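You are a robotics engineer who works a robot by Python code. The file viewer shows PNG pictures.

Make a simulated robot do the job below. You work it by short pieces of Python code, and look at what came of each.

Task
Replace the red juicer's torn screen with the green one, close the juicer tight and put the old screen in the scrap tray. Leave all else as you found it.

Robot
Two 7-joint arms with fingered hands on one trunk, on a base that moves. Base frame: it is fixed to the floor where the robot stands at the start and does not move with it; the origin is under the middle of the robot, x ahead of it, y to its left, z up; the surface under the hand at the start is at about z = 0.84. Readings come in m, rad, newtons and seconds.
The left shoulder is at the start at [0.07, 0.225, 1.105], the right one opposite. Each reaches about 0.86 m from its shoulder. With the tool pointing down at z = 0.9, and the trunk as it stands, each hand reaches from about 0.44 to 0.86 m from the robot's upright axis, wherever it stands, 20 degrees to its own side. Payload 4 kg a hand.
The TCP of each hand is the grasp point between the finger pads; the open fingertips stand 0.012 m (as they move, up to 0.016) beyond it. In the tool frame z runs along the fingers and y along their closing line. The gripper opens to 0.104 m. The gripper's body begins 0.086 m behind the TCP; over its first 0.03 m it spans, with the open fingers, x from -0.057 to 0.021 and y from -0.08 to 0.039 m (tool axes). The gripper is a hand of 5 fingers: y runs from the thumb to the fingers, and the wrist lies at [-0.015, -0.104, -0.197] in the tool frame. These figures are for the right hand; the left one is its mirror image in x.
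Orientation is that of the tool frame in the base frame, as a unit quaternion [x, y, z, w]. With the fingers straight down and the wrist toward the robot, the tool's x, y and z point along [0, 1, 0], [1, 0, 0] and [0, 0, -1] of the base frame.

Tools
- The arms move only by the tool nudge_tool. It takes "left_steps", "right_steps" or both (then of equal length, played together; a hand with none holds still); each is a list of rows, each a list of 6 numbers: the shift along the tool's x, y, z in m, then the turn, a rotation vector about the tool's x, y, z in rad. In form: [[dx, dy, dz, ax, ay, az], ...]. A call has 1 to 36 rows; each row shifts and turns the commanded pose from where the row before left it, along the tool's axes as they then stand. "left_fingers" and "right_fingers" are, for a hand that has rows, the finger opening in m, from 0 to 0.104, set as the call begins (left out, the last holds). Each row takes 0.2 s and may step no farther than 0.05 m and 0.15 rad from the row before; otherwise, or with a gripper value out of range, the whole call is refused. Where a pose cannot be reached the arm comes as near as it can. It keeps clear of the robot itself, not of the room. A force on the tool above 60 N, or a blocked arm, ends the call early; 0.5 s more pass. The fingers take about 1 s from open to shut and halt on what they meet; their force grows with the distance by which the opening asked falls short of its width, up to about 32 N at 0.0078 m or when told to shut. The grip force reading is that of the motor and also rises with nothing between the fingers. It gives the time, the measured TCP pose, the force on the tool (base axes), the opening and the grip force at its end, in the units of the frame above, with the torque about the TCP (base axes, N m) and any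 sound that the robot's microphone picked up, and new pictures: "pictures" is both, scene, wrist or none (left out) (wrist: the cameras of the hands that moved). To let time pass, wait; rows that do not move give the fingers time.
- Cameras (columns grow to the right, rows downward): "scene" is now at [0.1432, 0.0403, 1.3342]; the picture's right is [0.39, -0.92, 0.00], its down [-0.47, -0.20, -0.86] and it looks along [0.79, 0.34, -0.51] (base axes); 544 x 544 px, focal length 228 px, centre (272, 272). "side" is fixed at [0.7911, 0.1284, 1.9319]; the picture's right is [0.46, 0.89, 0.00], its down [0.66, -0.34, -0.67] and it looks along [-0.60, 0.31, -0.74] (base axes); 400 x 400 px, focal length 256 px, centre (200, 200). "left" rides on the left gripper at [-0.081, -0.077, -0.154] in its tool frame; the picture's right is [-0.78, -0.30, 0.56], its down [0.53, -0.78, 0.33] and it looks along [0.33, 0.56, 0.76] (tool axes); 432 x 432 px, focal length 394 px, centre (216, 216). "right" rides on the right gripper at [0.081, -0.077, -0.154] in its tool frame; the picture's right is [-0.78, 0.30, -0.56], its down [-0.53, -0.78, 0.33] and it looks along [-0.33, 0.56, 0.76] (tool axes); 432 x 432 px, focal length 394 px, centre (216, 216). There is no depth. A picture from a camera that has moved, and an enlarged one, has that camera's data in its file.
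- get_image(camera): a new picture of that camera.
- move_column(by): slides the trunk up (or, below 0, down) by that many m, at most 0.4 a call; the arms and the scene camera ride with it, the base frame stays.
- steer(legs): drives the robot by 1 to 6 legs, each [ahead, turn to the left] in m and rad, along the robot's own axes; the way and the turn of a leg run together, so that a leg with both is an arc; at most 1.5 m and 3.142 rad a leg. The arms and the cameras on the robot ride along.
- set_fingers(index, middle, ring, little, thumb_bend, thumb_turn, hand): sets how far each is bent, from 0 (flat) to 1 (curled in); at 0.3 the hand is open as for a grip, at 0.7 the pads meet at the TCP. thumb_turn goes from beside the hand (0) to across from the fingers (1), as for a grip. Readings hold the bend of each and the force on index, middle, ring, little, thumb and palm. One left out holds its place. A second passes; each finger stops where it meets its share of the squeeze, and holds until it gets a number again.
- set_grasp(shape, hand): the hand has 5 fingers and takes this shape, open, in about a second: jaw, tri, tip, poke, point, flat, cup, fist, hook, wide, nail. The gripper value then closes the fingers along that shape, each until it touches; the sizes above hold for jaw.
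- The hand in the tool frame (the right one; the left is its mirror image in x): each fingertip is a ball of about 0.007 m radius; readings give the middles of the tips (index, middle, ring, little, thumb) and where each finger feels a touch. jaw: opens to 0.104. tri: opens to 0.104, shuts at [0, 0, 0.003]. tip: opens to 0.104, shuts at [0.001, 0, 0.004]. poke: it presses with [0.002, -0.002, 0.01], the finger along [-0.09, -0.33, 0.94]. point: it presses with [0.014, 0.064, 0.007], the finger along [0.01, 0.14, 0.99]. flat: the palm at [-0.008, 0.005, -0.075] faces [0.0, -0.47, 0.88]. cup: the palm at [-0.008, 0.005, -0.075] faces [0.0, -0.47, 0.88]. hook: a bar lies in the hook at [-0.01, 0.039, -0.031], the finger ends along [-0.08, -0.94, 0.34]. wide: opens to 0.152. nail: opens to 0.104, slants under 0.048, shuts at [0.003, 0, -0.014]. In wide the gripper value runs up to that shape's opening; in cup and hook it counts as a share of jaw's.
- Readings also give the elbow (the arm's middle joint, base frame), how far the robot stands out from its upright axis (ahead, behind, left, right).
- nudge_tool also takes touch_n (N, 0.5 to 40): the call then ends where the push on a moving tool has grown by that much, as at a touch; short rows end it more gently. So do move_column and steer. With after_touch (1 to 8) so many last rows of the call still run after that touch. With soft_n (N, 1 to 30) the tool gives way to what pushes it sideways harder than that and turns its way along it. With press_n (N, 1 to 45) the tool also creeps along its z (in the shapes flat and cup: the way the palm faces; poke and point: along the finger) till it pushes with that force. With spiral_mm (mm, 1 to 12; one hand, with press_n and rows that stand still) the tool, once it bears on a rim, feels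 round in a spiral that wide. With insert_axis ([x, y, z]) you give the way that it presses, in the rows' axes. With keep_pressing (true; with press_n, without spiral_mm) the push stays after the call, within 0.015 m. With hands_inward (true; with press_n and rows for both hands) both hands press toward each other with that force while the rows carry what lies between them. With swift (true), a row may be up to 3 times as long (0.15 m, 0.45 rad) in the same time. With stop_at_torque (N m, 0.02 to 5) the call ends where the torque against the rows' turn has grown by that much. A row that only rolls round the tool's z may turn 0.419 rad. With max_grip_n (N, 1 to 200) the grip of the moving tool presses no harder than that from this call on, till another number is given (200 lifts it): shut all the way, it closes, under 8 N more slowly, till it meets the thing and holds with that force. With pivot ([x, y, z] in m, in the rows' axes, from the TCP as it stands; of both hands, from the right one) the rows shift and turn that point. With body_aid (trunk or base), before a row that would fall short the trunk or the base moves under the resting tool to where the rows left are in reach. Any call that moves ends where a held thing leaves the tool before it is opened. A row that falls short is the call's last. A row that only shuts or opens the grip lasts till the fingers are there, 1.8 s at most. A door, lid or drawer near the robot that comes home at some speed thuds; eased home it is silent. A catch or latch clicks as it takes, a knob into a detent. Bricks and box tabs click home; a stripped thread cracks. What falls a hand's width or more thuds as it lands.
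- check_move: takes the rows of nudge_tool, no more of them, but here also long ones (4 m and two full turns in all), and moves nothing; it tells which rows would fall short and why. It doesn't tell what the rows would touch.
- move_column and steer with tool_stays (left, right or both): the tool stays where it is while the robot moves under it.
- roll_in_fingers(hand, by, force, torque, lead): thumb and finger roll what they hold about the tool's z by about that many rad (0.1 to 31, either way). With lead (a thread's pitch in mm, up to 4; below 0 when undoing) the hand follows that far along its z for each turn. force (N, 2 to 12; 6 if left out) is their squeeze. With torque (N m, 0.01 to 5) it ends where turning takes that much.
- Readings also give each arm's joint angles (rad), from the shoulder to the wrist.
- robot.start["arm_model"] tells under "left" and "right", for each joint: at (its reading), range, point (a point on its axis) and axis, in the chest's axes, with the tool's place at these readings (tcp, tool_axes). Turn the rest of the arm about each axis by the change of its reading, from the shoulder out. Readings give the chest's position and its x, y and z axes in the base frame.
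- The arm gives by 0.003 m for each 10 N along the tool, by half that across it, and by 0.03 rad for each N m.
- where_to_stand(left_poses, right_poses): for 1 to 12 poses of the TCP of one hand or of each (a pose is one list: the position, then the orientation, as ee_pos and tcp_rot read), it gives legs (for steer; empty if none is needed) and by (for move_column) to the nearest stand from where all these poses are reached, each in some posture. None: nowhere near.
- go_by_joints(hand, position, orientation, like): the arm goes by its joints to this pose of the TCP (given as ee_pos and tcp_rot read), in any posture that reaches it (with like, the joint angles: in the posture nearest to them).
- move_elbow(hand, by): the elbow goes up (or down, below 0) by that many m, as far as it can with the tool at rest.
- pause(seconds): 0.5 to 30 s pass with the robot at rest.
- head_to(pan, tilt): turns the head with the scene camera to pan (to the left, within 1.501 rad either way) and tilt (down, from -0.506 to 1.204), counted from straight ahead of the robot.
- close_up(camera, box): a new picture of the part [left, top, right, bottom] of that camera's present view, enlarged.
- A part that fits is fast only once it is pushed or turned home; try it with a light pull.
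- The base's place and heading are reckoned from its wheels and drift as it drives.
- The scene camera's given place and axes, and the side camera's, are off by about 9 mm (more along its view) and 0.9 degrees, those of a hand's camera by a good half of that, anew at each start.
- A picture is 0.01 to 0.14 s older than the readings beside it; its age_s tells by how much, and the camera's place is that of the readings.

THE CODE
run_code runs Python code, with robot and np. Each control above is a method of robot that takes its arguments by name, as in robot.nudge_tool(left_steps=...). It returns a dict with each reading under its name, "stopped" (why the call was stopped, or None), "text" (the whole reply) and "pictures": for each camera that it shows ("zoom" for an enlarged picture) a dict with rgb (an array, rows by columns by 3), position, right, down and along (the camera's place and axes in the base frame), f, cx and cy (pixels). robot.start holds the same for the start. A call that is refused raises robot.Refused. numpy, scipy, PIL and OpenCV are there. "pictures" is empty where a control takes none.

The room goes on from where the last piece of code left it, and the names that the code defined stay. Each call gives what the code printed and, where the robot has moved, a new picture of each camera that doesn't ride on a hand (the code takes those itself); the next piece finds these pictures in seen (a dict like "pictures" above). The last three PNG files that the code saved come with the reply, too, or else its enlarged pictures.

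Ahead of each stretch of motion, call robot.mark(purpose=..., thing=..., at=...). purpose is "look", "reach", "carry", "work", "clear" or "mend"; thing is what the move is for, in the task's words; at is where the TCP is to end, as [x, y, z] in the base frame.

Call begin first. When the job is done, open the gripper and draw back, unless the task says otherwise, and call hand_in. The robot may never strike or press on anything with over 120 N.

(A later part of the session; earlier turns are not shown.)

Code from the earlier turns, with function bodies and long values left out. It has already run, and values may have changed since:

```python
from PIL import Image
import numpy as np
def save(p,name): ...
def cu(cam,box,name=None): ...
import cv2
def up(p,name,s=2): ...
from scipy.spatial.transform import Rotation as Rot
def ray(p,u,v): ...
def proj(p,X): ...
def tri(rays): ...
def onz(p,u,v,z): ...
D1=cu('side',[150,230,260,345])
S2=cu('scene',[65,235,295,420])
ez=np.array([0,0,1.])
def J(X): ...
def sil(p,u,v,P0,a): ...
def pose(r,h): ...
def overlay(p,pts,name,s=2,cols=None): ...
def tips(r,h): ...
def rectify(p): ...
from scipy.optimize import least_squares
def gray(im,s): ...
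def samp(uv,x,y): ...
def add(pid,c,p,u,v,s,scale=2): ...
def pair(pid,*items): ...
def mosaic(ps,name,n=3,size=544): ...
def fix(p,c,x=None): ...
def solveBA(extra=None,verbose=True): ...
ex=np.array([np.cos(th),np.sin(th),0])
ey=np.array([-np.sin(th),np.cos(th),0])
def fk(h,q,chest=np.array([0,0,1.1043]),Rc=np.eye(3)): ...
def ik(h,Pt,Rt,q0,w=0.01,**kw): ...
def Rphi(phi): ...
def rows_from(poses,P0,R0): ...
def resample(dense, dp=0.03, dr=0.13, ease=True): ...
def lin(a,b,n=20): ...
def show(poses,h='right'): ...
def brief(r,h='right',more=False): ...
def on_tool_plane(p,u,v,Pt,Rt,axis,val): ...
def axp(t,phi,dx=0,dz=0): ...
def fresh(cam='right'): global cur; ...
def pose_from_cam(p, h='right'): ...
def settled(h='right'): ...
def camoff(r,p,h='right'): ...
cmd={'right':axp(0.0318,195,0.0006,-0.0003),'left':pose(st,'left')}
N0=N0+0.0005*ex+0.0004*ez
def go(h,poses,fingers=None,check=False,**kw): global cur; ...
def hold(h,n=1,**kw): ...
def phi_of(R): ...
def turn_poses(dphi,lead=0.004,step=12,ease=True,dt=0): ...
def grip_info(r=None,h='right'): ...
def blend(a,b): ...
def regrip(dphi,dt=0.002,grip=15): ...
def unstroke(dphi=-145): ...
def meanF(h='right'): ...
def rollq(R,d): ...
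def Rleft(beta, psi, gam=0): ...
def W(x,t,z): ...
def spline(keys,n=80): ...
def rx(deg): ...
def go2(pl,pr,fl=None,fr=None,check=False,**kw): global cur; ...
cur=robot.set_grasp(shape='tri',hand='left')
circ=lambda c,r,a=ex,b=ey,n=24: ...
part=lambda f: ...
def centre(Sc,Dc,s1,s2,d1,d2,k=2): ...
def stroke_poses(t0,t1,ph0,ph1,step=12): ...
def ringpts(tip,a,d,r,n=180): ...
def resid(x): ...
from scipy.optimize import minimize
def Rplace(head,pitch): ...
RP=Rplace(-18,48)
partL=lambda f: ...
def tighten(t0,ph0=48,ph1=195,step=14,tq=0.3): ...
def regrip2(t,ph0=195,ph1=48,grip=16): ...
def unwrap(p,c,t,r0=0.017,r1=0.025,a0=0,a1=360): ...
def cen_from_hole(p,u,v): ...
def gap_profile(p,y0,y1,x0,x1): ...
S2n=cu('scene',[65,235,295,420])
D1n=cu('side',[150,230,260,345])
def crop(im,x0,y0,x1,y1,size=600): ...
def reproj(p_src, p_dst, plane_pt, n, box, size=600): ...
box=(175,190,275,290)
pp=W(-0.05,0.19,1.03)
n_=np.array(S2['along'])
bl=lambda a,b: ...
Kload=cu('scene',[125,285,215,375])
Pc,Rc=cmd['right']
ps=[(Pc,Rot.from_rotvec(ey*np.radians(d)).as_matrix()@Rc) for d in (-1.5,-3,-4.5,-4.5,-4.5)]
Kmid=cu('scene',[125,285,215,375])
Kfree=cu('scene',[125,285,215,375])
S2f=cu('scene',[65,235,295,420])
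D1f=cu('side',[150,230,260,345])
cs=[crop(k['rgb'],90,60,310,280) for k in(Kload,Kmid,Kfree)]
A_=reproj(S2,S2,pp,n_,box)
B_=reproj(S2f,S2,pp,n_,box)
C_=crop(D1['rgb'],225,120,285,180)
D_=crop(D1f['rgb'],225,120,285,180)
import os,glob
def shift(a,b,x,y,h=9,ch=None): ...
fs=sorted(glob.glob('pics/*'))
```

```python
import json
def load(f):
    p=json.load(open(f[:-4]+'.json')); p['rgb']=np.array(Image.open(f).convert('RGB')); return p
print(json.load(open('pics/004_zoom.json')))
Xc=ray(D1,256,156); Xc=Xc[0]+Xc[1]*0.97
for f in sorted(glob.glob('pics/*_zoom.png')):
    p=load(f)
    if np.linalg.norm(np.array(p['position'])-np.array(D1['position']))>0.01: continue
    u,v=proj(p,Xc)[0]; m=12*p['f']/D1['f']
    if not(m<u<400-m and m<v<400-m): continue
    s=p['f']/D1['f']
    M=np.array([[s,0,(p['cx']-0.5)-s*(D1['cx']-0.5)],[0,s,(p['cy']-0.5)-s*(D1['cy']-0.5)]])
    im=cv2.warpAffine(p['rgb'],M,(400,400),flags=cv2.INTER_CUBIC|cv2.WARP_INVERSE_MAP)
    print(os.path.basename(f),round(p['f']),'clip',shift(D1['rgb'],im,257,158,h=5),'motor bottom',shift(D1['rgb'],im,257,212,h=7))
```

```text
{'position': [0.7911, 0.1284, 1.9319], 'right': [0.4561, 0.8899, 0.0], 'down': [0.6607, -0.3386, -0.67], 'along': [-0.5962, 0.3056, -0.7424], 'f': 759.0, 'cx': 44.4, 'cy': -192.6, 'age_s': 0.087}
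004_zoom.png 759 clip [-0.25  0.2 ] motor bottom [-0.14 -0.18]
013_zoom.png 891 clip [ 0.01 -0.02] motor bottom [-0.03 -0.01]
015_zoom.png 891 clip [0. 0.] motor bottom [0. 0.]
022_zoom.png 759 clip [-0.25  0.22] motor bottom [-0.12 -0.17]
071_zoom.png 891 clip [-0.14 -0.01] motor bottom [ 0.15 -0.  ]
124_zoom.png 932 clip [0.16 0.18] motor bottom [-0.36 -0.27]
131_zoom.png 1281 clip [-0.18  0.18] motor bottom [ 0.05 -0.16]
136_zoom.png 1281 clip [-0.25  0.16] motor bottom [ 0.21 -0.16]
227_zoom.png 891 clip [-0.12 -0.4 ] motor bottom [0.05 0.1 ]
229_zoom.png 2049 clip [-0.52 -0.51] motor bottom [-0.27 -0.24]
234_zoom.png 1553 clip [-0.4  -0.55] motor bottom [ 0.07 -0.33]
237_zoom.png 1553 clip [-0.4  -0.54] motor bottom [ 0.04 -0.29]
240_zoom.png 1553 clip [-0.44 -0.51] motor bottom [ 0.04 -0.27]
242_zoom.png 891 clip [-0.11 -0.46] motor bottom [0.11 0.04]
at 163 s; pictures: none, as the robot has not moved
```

```python
Kc=cu('scene',[130,270,190,345]); Dc_=cu('side',[205,258,235,288])
up(Kc,'a.png'); up(Dc_,'b.png')
Ain=cu('scene',[222,236,262,276]); up(Ain,'c.png')
print(Kc['rgb'].shape,Dc_['rgb'].shape)
```

```text
(544, 544, 3) (400, 400, 3)
at 163 s; pictures: a.png, b.png, c.png
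```

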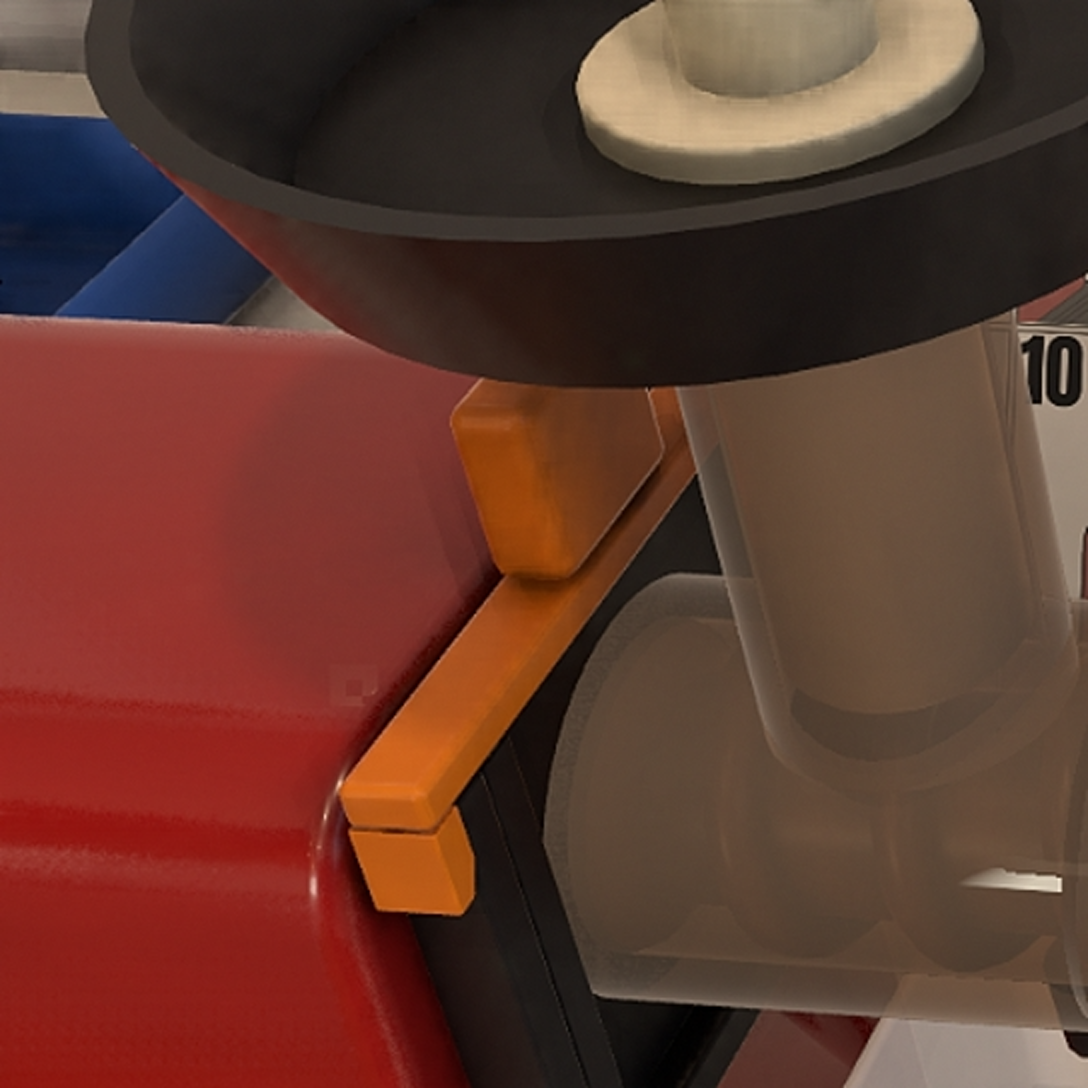

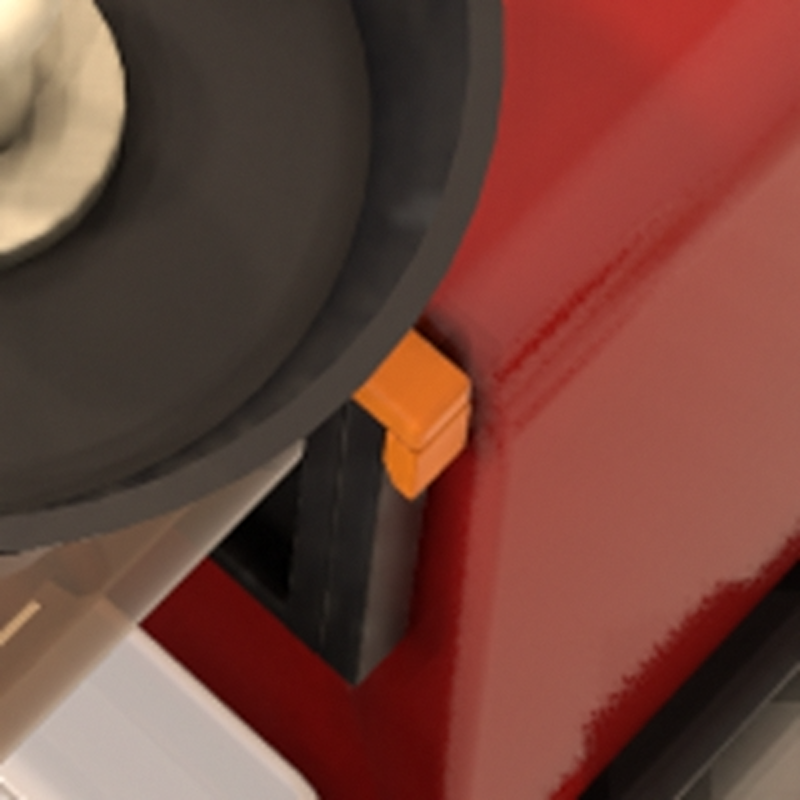

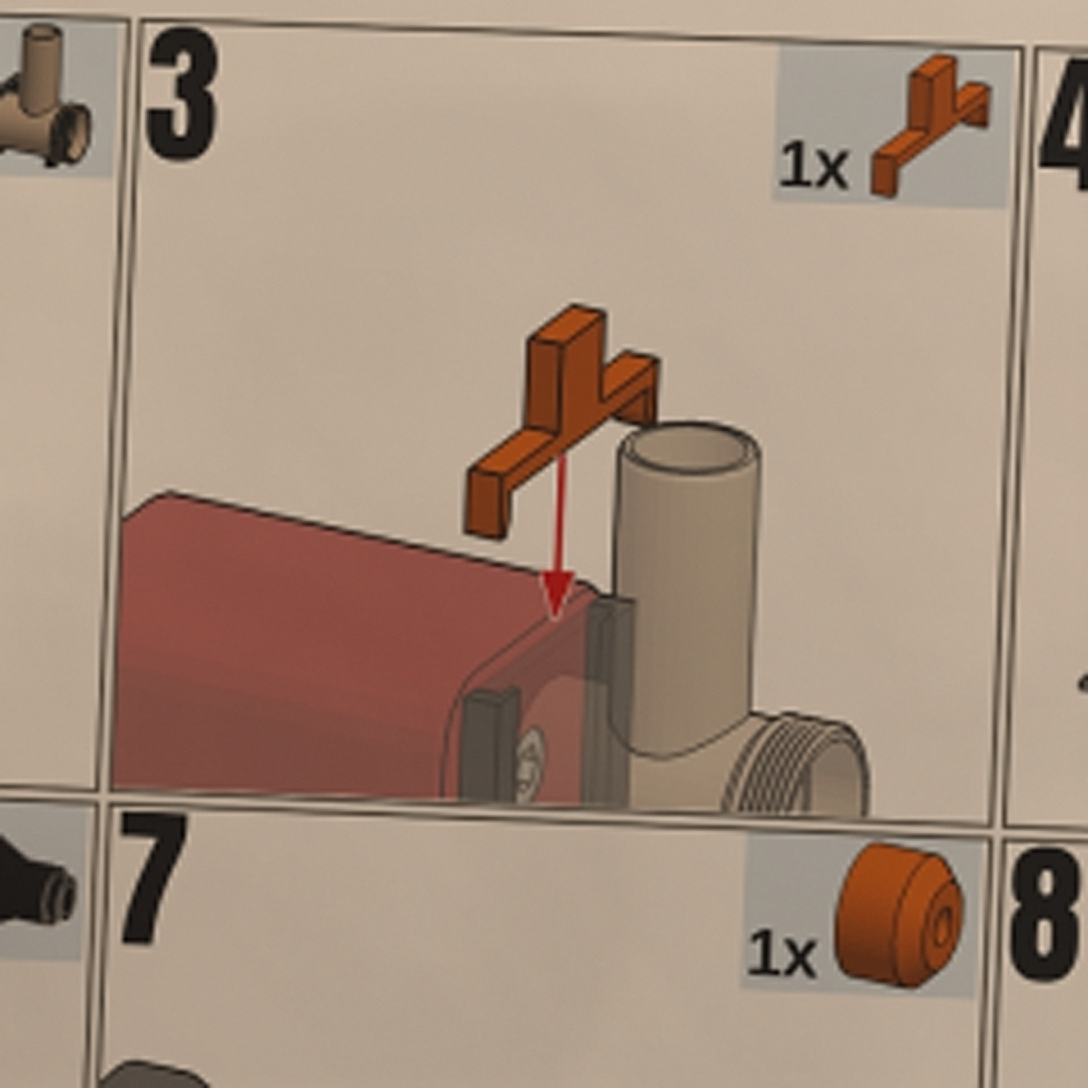

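```python
Kcc,Dcc=fix(Kc,'scene'),fix(Dc_,'side')
def r_(x): return np.concatenate([proj(Kcc,W(-0.001-x[0],x[1],x[2]))[0]-[385/2,792/2],proj(Dcc,W(-0.001+x[0],x[1],x[2]))[0]-[441/2,408/2]])
s=least_squares(r_,[0.05,0.19,1.04]); print(s.x,s.fun); Lc,tc_,zc=s.x
def on_t(p,u,v,t):
    o,d=ray(p,u,v); return J(o+d*((N0+t*ey-o)@ey)/(d@ey))
print('tab near bottom',on_t(Kcc,537/2,582/2,tc_),'tab near top',on_t(Kcc,493/2,415/2,tc_))
print('bar end corners',on_t(Kcc,343/2,792/2,tc_+0.005),on_t(Kcc,428/2,796/2,tc_-0.005))
# hopper rim and underside
def fitcirc(obs_,x0):
    def r(x):
        out=[]
        for p,pts in obs_:
            uv=proj(p,np.array(circ(W(x[0],x[1],x[2]),x[3],n=720)))
            out+=[np.min(np.linalg.norm(uv-np.array(q),axis=1)) for q in pts]
        return np.sum(np.array(out)**2)
    s=minimize(r,x0,method='Nelder-Mead',options=dict(initial_simplex=np.array(x0)+np.vstack([np.zeros(4),0.004*np.eye(4)]),xatol=1e-4)); return s.x,s.fun
print('rim',fitcirc([(Kcc,[(43,20),(75,77),(170,115),(275,120),(400,104),(500,77)]),(fix(D1,'side'),[(120.5,100),(192.5,37.5),(265,105),(192.5,169.5)])],[0,0.14,1.135,0.073]))
for z in (1.10,1.105,1.11,1.115):
    print(z,[round(float(np.linalg.norm(J(onz(Kcc,u,v,z))[:2]-[0,0.14])),4) for u,v in [(165,161),(230,186),(320,193),(420,183),(520,150)]])
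print('motor top',[J(onz(Kcc,u,v,z)) for u,v,z in[(100,161,1.04)]],on_t(Kcc,230/2,700/2,0.22))
Dm=fix(D1,'side'); Sm=fix(S2,'scene')
print(tri([ray(Sm,100,192),ray(Dm,688/2,135/2)])[0],J(tri([ray(Sm,100,192),ray(Dm,688/2,135/2)])[0]))
```

```text
[0.054  0.1831 1.0437] [-0.5576  0.0254 -0.6628  0.2287]
tab near bottom [-0.0158  0.1831  1.045 ] tab near top [-0.0142  0.1831  1.0719]
bar end corners [-0.0554  0.1881  1.0438] [-0.0541  0.1781  1.0427]
rim (array([-0.001 ,  0.1387,  1.1416,  0.0721]), np.float64(16.8329847666184))
1.1 [0.0571, 0.0489, 0.0428, 0.0417, 0.0439]
1.105 [0.0573, 0.0524, 0.0492, 0.0493, 0.0505]
1.11 [0.0587, 0.0569, 0.056, 0.057, 0.0574]
1.115 [0.0613, 0.0621, 0.0629, 0.0646, 0.0644]
motor top [array([0.0452, 0.2692, 1.04  ])] [-0.0312  0.22    1.0352]
[0.3918 0.5428 1.03  ] [0.051  0.3403 1.03  ]
at 163 s; pictures: none, as the robot has not moved
```

```python
Pl,Rl=cmd['left']
robot.mark(purpose='carry',thing='torn screen (into the scrap tray)',at=(Pl-0.012*ez).tolist())
go('left',[(Pl-d*ez,Rl) for d in np.arange(0.003,0.0241,0.003)],touch_n=2); grip_info(h='left'); print(J(np.array(cur['left_elbow'])))
Dl=cu('side',[285,235,345,295]); Sl=cu('scene',[60,250,140,330]); Wl=robot.get_image(camera='left')['pictures']['left']
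mosaic([Dl,Sl,Wl],'a.png',n=3,size=640)
```

```text
left t 164.0 stop stopped in row 5 (left hand): the force on the tool changed by as much as was asked; the commanded pose now lies on the row's line, as far along as the tool got | J [0.2862 0.5629 0.9041] F_J [-0.4  0.4 -0.3] M_J [ 0.01 -0.01 -0.02] w 0.0134 g 15.7 ff [10.4, 4.4, 0.1, 0.0, 13.5, 0.0]
    ["left joints allow a turn about the tool's z of: [0.698, -0.349]", "stopped in row 5 (left hand): the force on the tool changed by as much as was asked; the commanded pose now lies on the row's line, as far along as the tool got"]
   phi 226.7 ['left_touch: [[-0.0082, 0.0108, 0.0048], [0.0129, 0.0137, 0.0117], -, -, [0.0009, -0.014, 0.0026]]']
[-0.161   0.4096  1.1382]
at 164 s; pictures: scene, side, a.png
```

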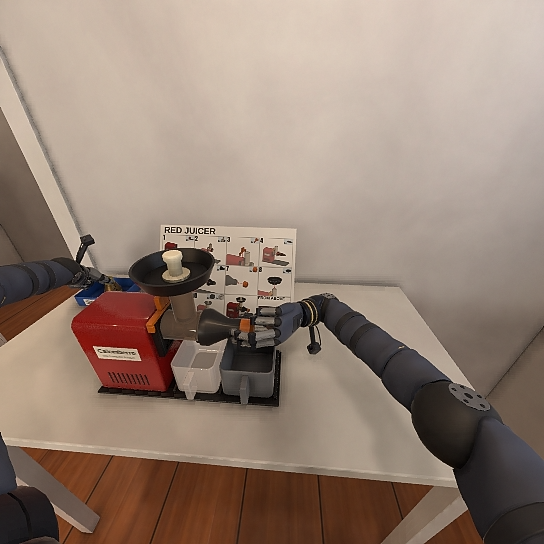

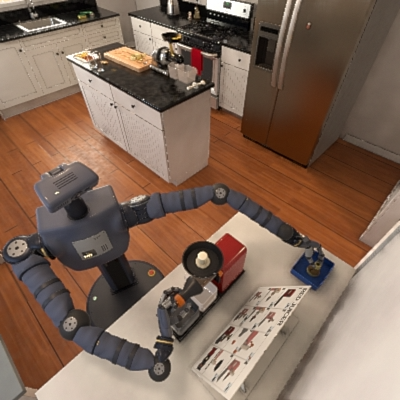

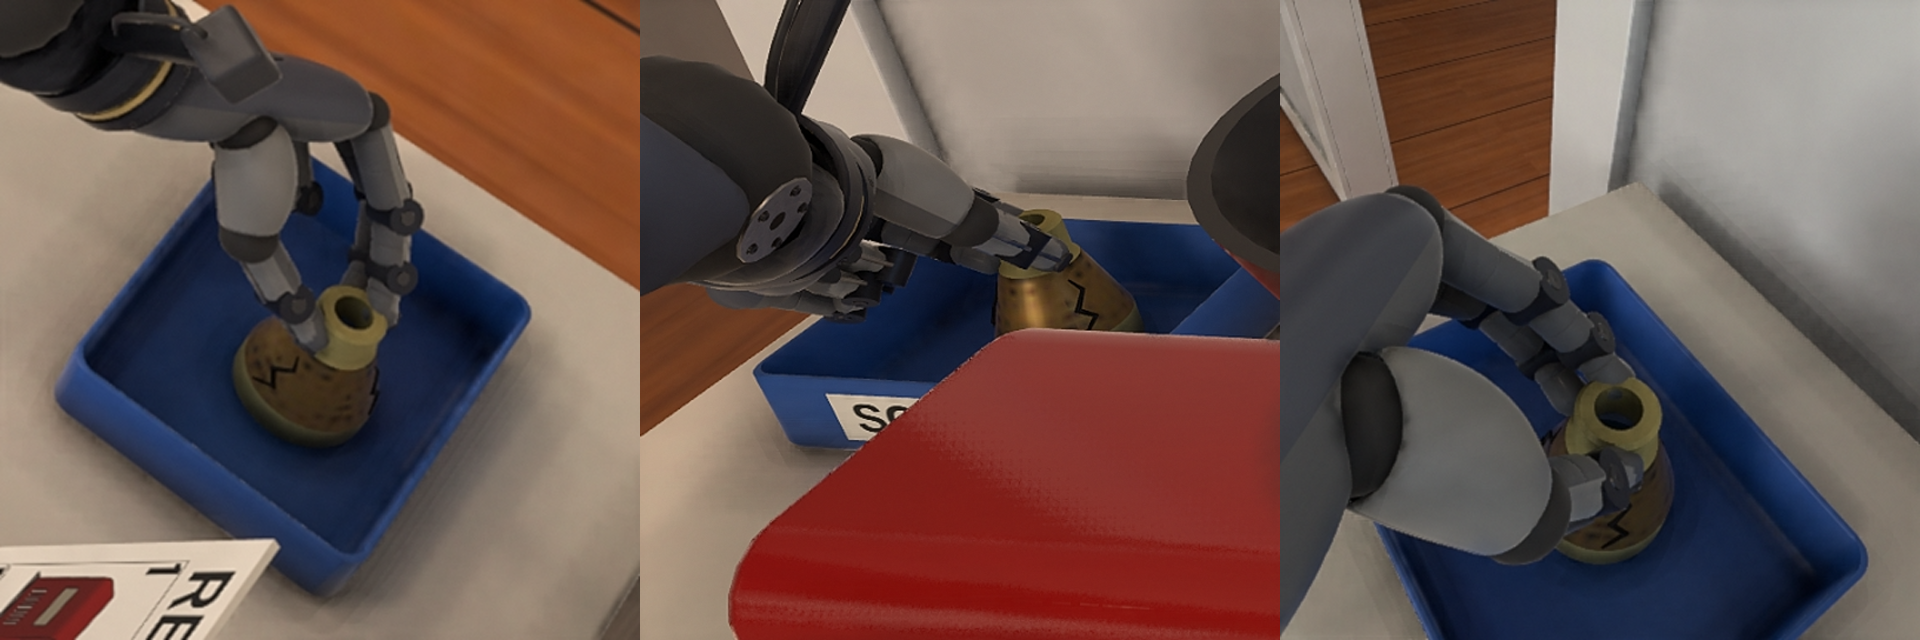

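```python
Pl,Rl=cmd['left']=(cmd['left'][0],RP)
RC=Rplace(-90,42); TAB=W(-0.001,0.183,1.0625)-0.003*RC[:,2]; preC=TAB-0.05*RC[:,2]
keys=[(Pl,Rl),(Pl-0.035*Rl[:,2]+0.015*ez,Rl),(W(0.20,0.53,1.04),Rplace(-35,47)),(W(0.07,0.39,1.14),Rplace(-70,44)),(W(0.005,0.27,1.135),Rplace(-88,42)),(preC,RC)]
pl=resample(spline(keys),dp=0.028,dr=0.12); print(len(pl))
go('left',pl+[(TAB,RC),(TAB-0.012*ez,RC)],check=True)
q=np.array(cur['left_joint angles'])
for p_,R_ in pl[::3]+[(TAB,RC)]:
    q,e=ik('left',p_,R_,q); pts=fk('left',q)[2]; print(np.round(J(p_),3),np.round(q,2),round(e,3),'elbow',np.round(J(pts[3]),2),'wrist',np.round(J(pts[5]),2),'lit',np.round(J(p_+R_@[.058,.017,-.076]),3))
```

```text
24
every row is in reach
left fingertips at the last pose, as now bent (base frame): [[0.405, 0.375, 1.053], [0.406, 0.386, 1.04], [0.366, 0.439, 1.076], [0.362, 0.45, 1.07], [0.377, 0.372, 1.047]]
[0.28  0.565 0.915] [-0.99  1.84  0.43  0.87  1.5  -0.38  1.68] 0.0 elbow [-0.17  0.41  1.14] wrist [0.11 0.51 1.05] lit [0.196 0.61  0.933]
[0.243 0.566 0.982] [-0.68  1.58  0.72  1.07  1.19 -0.73  1.45] 0.0 elbow [-0.23  0.45  1.11] wrist [0.07 0.52 1.12] lit [0.162 0.616 0.999]
[0.203 0.532 1.037] [-0.57  1.41  1.01  1.23  1.23 -0.98  1.06] 0.0 elbow [-0.26  0.46  1.07] wrist [0.02 0.53 1.17] lit [0.134 0.599 1.053]
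[0.157 0.493 1.085] [-0.5   1.34  1.2   1.36  1.32 -1.22  0.85] 0.0 elbow [-0.27  0.46  1.05] wrist [-0.02  0.53  1.22] lit [0.104 0.573 1.1  ]
[0.111 0.445 1.124] [-0.45  1.31  1.31  1.46  1.45 -1.43  0.74] 0.0 elbow [-0.28  0.46  1.04] wrist [-0.06  0.52  1.25] lit [0.076 0.534 1.137]
[0.067 0.385 1.14 ] [-0.42  1.27  1.36  1.6   1.6  -1.55  0.72] 0.0 elbow [-0.28  0.46  1.03] wrist [-0.08  0.49  1.27] lit [0.052 0.48  1.151]
[0.027 0.319 1.138] [-0.4   1.22  1.35  1.76  1.76 -1.59  0.74] 0.0 elbow [-0.29  0.45  1.01] wrist [-0.1   0.46  1.26] lit [0.031 0.416 1.147]
[0.001 0.25  1.125] [-0.4   1.17  1.3   1.96  1.83 -1.53  0.82] 0.0 elbow [-0.29  0.45  1.  ] wrist [-0.11  0.41  1.25] lit [0.016 0.346 1.132]
[-0.001  0.185  1.065] [-0.45  1.08  1.13  2.19  1.72 -1.33  0.9 ] 0.0 elbow [-0.31  0.44  0.97] wrist [-0.11  0.34  1.19] lit [0.016 0.281 1.072]
at 164 s; pictures: scene, side
```

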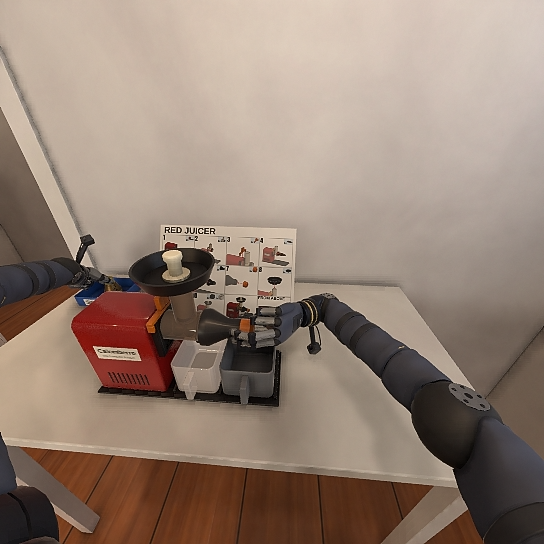

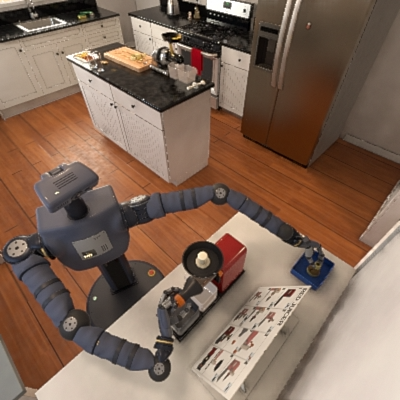

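```python
robot.mark(purpose='clear',thing='torn screen in the scrap tray',at=W(0.20,0.53,1.04).tolist())
go('left',[cmd['left']]+pl[:7],fingers=0.055)
robot.mark(purpose='mend',thing="juicer's orange clip (press home)",at=TAB.tolist())
go('left',pl[7:])
cur=robot.set_grasp(shape='tip',hand='left'); brief(cur,'left',True); print(J(np.array(cur['left_elbow'])))
Wl=robot.get_image(camera='left')['pictures']['left']
tabpts=[W(-0.001+a*0.015,0.183+b*0.005,z) for a in(-1,1) for b in(-1,1) for z in(1.044,1.072)]
overlay(fix(Wl,'left'),tabpts+list(tips(cur,'left')),'a.png')
Dl=cu('side',[285,235,345,295]); Sl=cu('scene',[70,220,200,350]); mosaic([Dl,Sl],'b.png',n=2,size=800)
```

```text
left t 167.4 stop None | J [0.2023 0.531  1.0384] F_J [0.2 0.3 0. ] M_J [-0.    0.02  0.  ] w 0.0556 g 0.0 ff [0.0, 0.1, 0.0, 0.0, 0.0, 0.1]
    ["left joints allow a turn about the tool's z of: [1.222, -1.222]"]
left t 171.4 stop None | J [-0.0029  0.2217  1.0945] F_J [-0.  -0.1 -1.1] M_J [-0.01  0.01 -0.02] w 0.0556 g 0.0 ff [0.0, 0.0, 0.0, 0.0, 0.1, 0.0]
    ["left joints allow a turn about the tool's z of: [2.443, -2.793]"]
left t 172.3 stop None | J [-0.0028  0.2218  1.0948] F_J [0.  0.1 1.4] M_J [ 0.02 -0.06  0.  ] w 0.0947 g 0.0 ff [0.0, 0.0, 0.1, 0.1, 0.1, 0.1]
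    q [-0.154, 1.077, 1.089, 2.068, 1.726, -1.593, 0.874] tips [[-0.0009, 0.0545, 0.0036], [0.0089, -0.0037, -0.0448], [0.0252, -0.0074, -0.0551], [0.0361, -0.0078, -0.0616], [0.0002, -0.0591, 0.0011]] chest [-0.0007, 0.0002, 1.1006] base [0.0019, -0.0043, -0.002]
[-0.274   0.4302  0.9582]
at 173 s; pictures: scene, side, a.png, b.png
```

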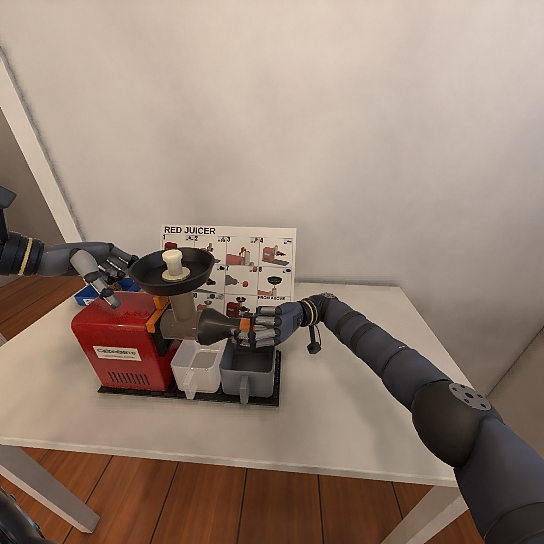

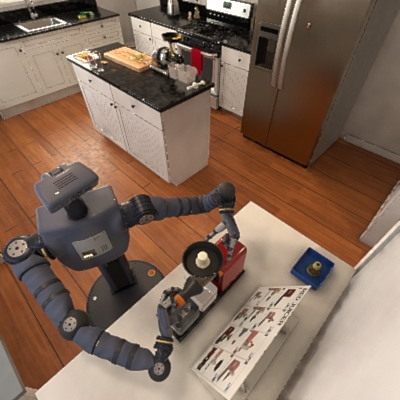

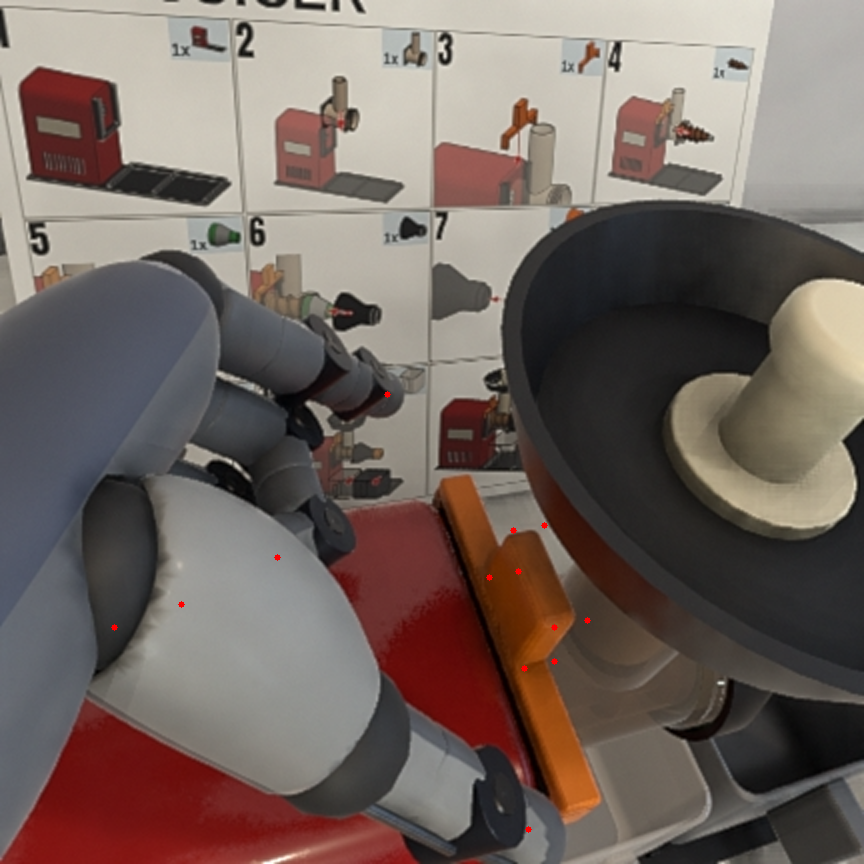

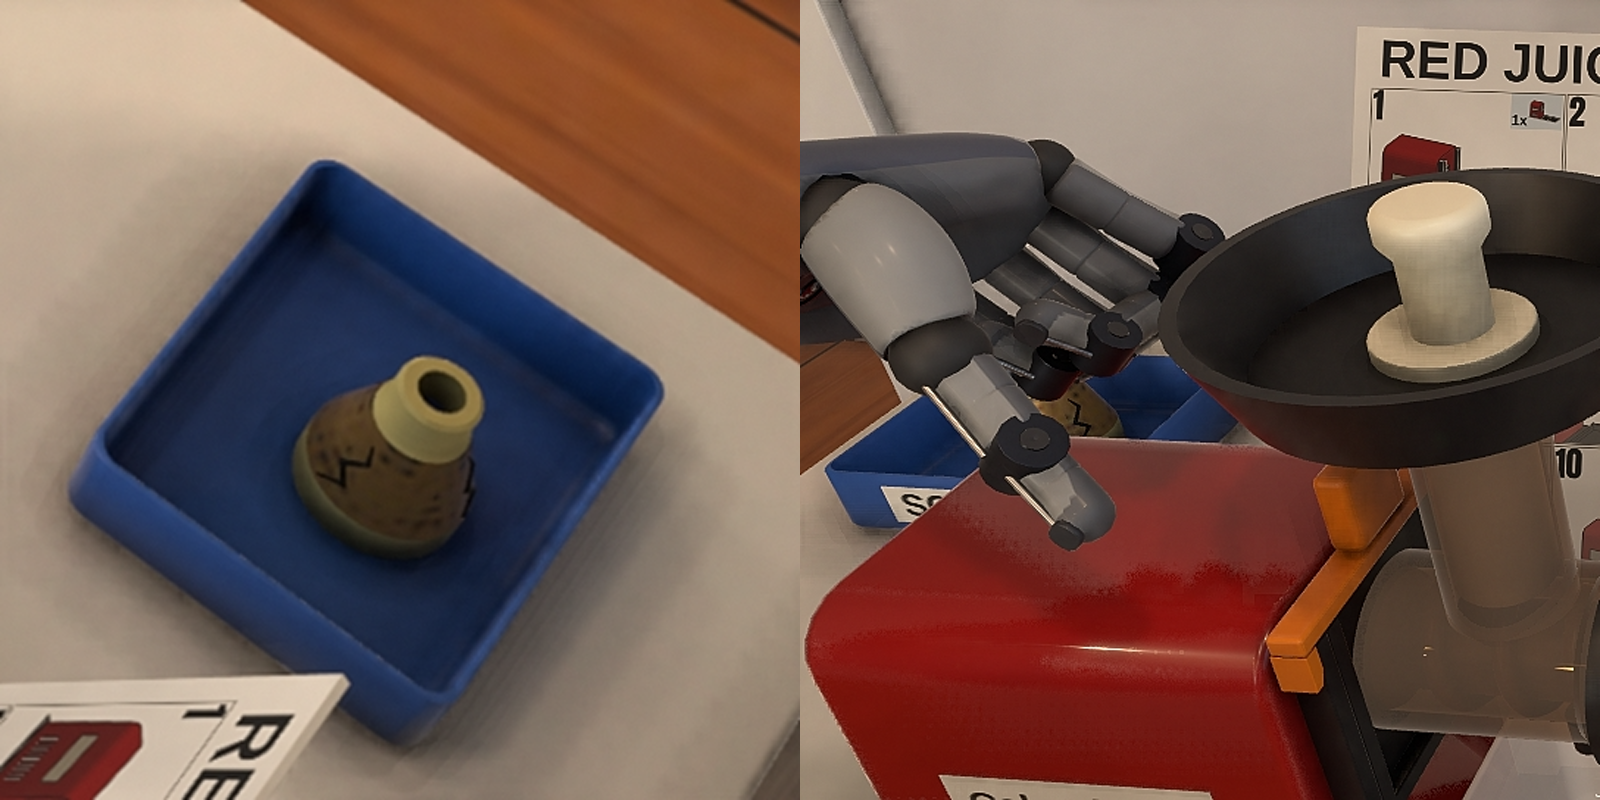

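```python
Wk=cu('left',[180,230,360,410]); Kk=cu('scene',[130,270,190,345]); Kbefore=cu('scene',[125,285,215,375]); Dbefore=cu('side',[150,230,260,345])
mosaic([Wk,Kk],'a.png',n=2,size=864)
print(J(cmd['left'][0]),J(pose(cur,'left')[0]),J(settled('left')[0]),Rot.from_matrix(cmd['left'][1].T@pose(cur,'left')[1]).as_rotvec())
```

```text
[-0.001   0.2224  1.098 ] [-0.0028  0.2218  1.0948] [-0.0046  0.2228  1.0963] [0.0021 0.0091 0.0028]
at 176 s; pictures: a.png
```

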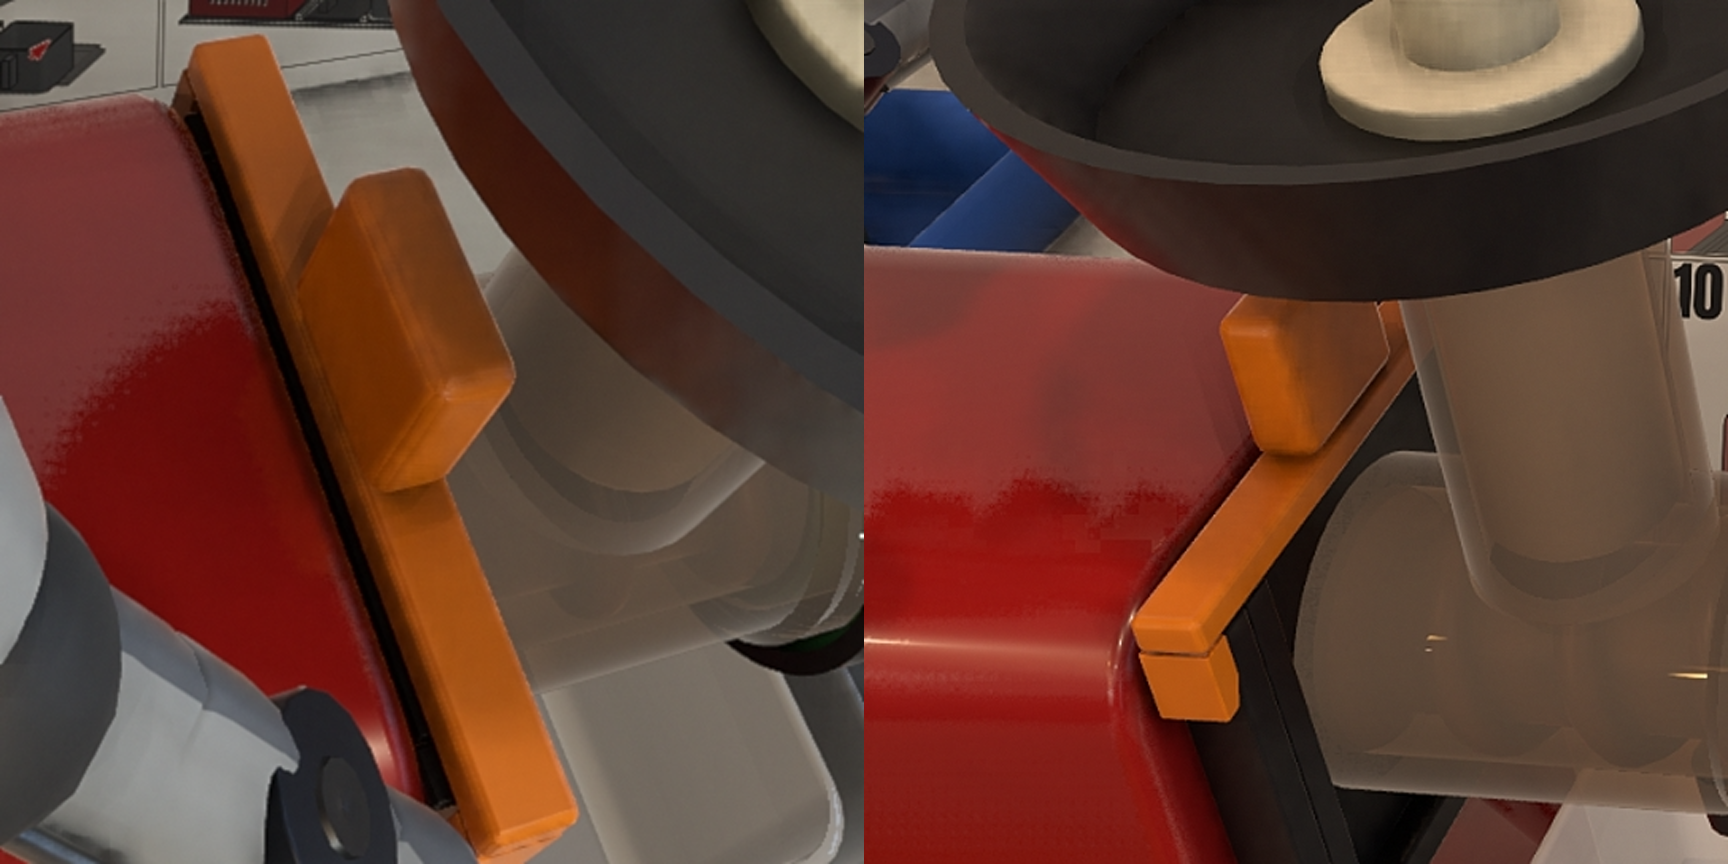

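```python
Wkc,Kkc=fix(Wk,'left'),fix(Kk,'scene'); k5=544/864
for nm,a,b in [('tab near top',(479,385),(391,328)),('tab near bottom',(414,488),(426,456)),('bar near end',(537,828),(306,622))]:
    X,e=tri([ray(Wkc,a[0]/2,a[1]/2),ray(Kkc,b[0]*k5,b[1]*k5)]); print(nm,J(X),np.round(e,4))
X,e=tri([ray(Wkc,230/2,38/2),ray(Dcc,441/2,408/2)]); print('far end',J(X),np.round(e,4))
print('tab far top',J(onz(Wkc,390/2,174/2,1.0705)),'near top',J(onz(Wkc,479/2,385/2,1.0705)),J(pose_from_cam(Wk,'left')[0]))
```

```text
tab near top [-0.0134  0.1842  1.07  ] [0.0005 0.0005]
tab near bottom [-0.0147  0.1843  1.0437] [0.0006 0.0006]
bar near end [-0.0538  0.1845  1.0421] [0.0009 0.0009]
far end [0.0532 0.1845 1.0421] [0.0008 0.0008]
tab far top [0.0136 0.1847 1.0705] near top [-0.014   0.1848  1.0705] [-0.0047  0.2229  1.0963]
at 176 s; pictures: none, as the robot has not moved
```

```python
TAB=W(0.0025,0.1845,1.0625)-0.003*RC[:,2]
pl=resample(lin(cmd['left'],(TAB,RC)),dp=0.007)
go('left',pl,fingers=0.046,touch_n=3); brief(cur,'left',True)
Wk=cu('left',[130,170,330,370]); Kk=cu('scene',[110,255,200,345]); mosaic([Wk,Kk],'a.png',n=2,size=864)
```

```text
left t 180.6 stop None | J [0.0004 0.1876 1.0617] F_J [-0.  -0.1  1.1] M_J [ 0.04 -0.01 -0.03] w 0.0458 g 0.1 ff [0.1, 0.0, 0.0, 0.1, 0.0, 0.0]
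    ["left joints allow a turn about the tool's z of: [2.618, -2.793]"]
left t 180.6 stop None | J [0.0004 0.1876 1.0617] F_J [-0.  -0.1  1.1] M_J [ 0.04 -0.01 -0.03] w 0.0458 g 0.1 ff [0.1, 0.0, 0.0, 0.1, 0.0, 0.0]
    ["left joints allow a turn about the tool's z of: [2.618, -2.793]"]
    q [-0.18, 1.018, 0.99, 2.175, 1.646, -1.494, 0.915] tips [[0.0003, 0.0298, 0.0036], [0.0098, -0.0042, -0.0475], [0.0252, -0.0074, -0.0551], [0.0361, -0.0078, -0.0616], [-0.0001, -0.0311, 0.0021]] chest [-0.0006, 0.0001, 1.1006] base [0.0019, -0.0043, -0.002]
at 181 s; pictures: scene, side, a.png
```

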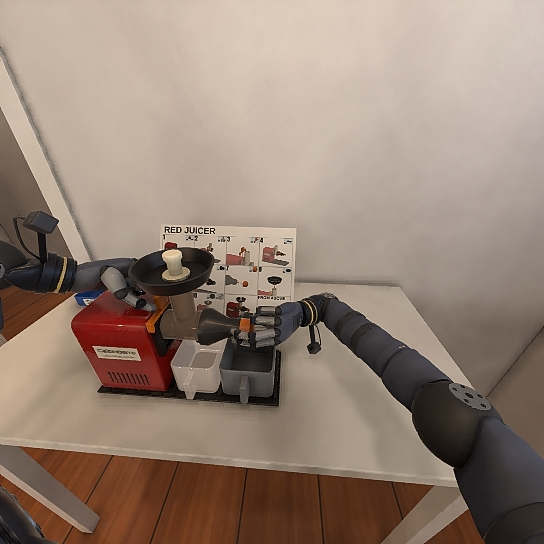

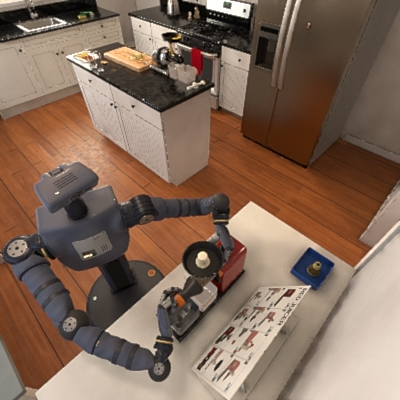

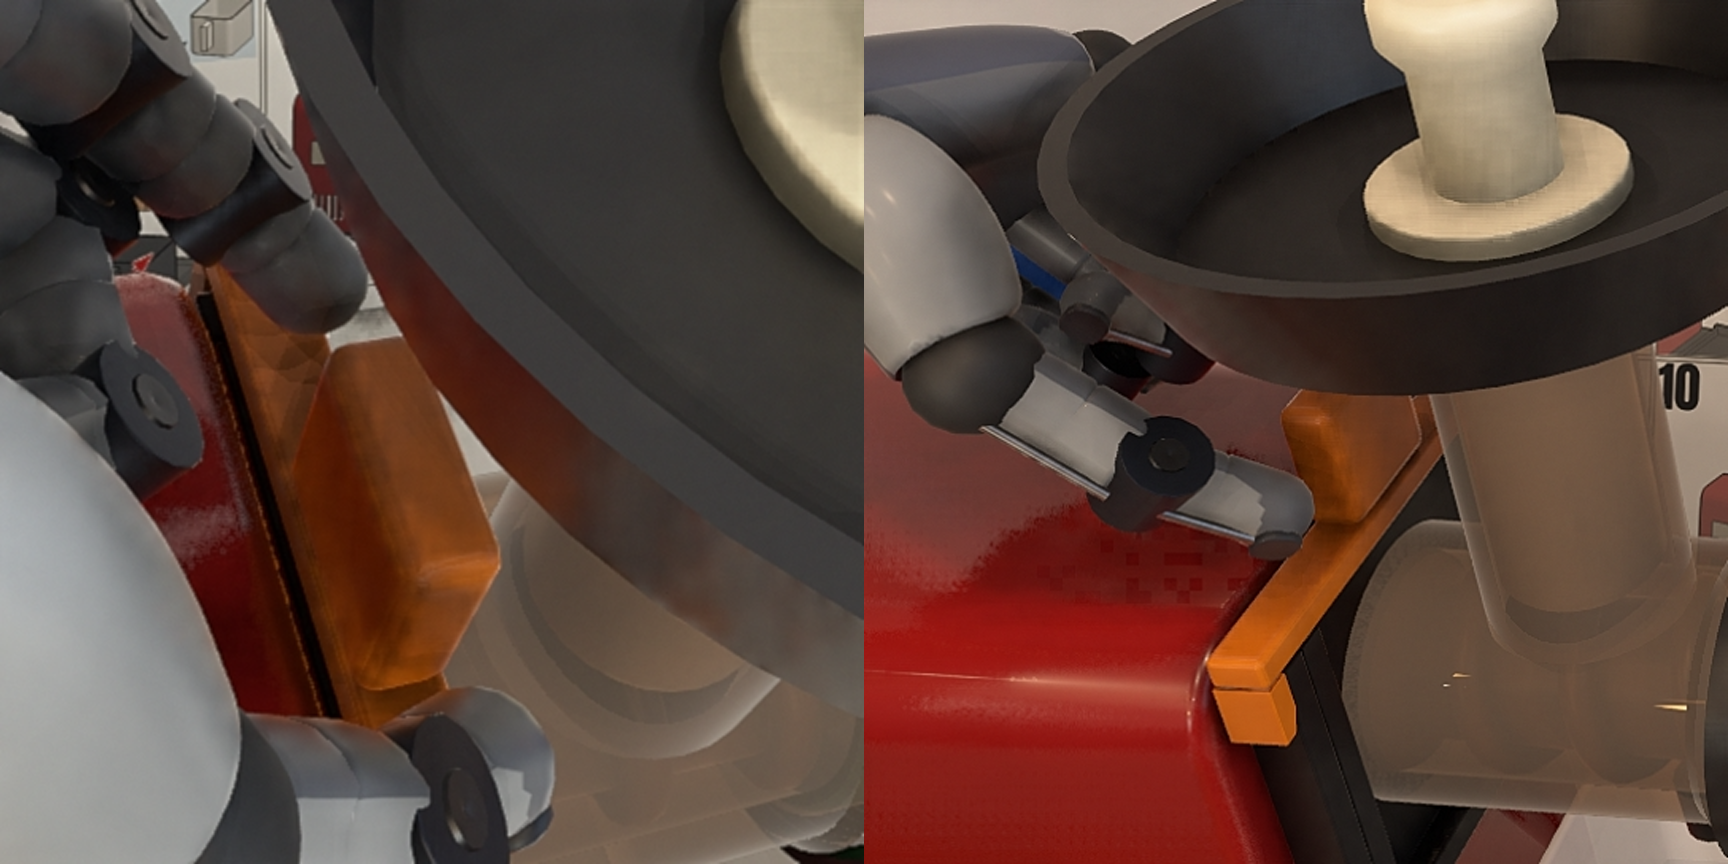

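```python
Wkc,Kkc=fix(Wk,'left'),fix(Kk,'scene')
X,e=tri([ray(Wkc,488/2,752/2),ray(Kkc,408*k5,508*k5)]); print('thumb',J(X),np.round(e,4))
X,e=tri([ray(Wkc,458/2,575/2),ray(Kkc,(1313-864)*k5,416*k5)]); print('tab near top',J(X),np.round(e,4))
o,d=ray(Wkc,312/2,277/2); print('index at ex=0.03',J(o+d*((N0+0.03*ex-o)@ex)/(d@ex)))
print([J(x) for x in tips(cur,'left')[[0,4]]])
```

```text
thumb [-0.0301  0.1842  1.0618] [0.0007 0.0007]
tab near top [-0.0136  0.1834  1.0705] [0.0006 0.0006]
index at ex=0.03 [0.03   0.1846 1.0609]
[array([0.0302, 0.185 , 1.0591]), array([-0.0307,  0.1861,  1.0603])]
at 181 s; pictures: none, as the robot has not moved
```

```python
hold('left',n=2,fingers=0.0,max_grip_n=18); grip_info(h='left'); print(meanF('left'))
Kpin=cu('scene',[125,285,215,375])
P0c=cmd['left'][0].copy()
if cur['left_width']>0.018:
    go('left',[(P0c-d*ez,RC) for d in np.arange(0.001,0.0101,0.001)],touch_n=12); grip_info(h='left'); print(meanF('left'),cur['left_fingertips'])
Kaft=cu('scene',[125,285,215,375]); Daft=cu('side',[150,230,260,345])
print('clip far end',shift(D1['rgb'],Dbefore['rgb'],257,158,h=5),shift(D1['rgb'],Daft['rgb'],257,158,h=5))
cs=[crop(k['rgb'],60,60,360,360) for k in(Kbefore,Kpin,Kaft)]
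mosaic(cs+[bl(cs[0],cs[1]),bl(cs[0],cs[2]),cu('left',[130,170,330,370])['rgb']],'a.png',n=3,size=600)
```

```text
left t 182.7 stop None | J [0.0001 0.1878 1.0618] F_J [-0.8 -0.1 -0.4] M_J [0.03 0.03 0.  ] w 0.0262 g 17.7 ff [16.1, 0.0, 0.0, 0.0, 16.2, 0.0]
    ["left joints allow a turn about the tool's z of: [2.618, -2.793]"]
   phi 179.9 ['left_mean force: [-0.13, 0.07, -0.05]', 'left_touch: [[-0.001, 0.0155, 0.0027], -, -, -, [-0.0005, -0.0146, 0.0041]]']
[-0.1007  0.108  -0.05  ]
left t 185.4 stop stopped in row 10 (left hand): the force on the tool changed by as much as was asked; the commanded pose now lies on the row's line, as far along as the tool got | J [0.0009 0.1873 1.0594] F_J [-2.8  1.6  2.9] M_J [-0.01  0.01 -0.04] w 0.0264 g 18.2 ff [16.2, 0.0, 0.0, 0.1, 18.1, 0.1]
    ["left joints allow a turn about the tool's z of: [2.618, -2.793]", 'heard: snap', "stopped in row 10 (left hand): the force on the tool changed by as much as was asked; the commanded pose now lies on the row's line, as far along as the tool got"]
   phi 179.3 ['left_touch: [[-0.0011, 0.0144, 0.0038], -, -, -, [-0.0005, -0.0153, 0.0032]]']
[-2.8387  1.5943  2.9   ] [[-0.001, 0.0186, 0.0028], [0.0082, -0.0025, -0.0592], [0.0251, -0.0049, -0.0657], [0.0374, -0.0047, -0.0708], [-0.0012, -0.0208, 0.0017]]
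clip far end [-0.18 -0.37] [-0.38  0.37]
at 185 s; pictures: scene, side, a.png
```

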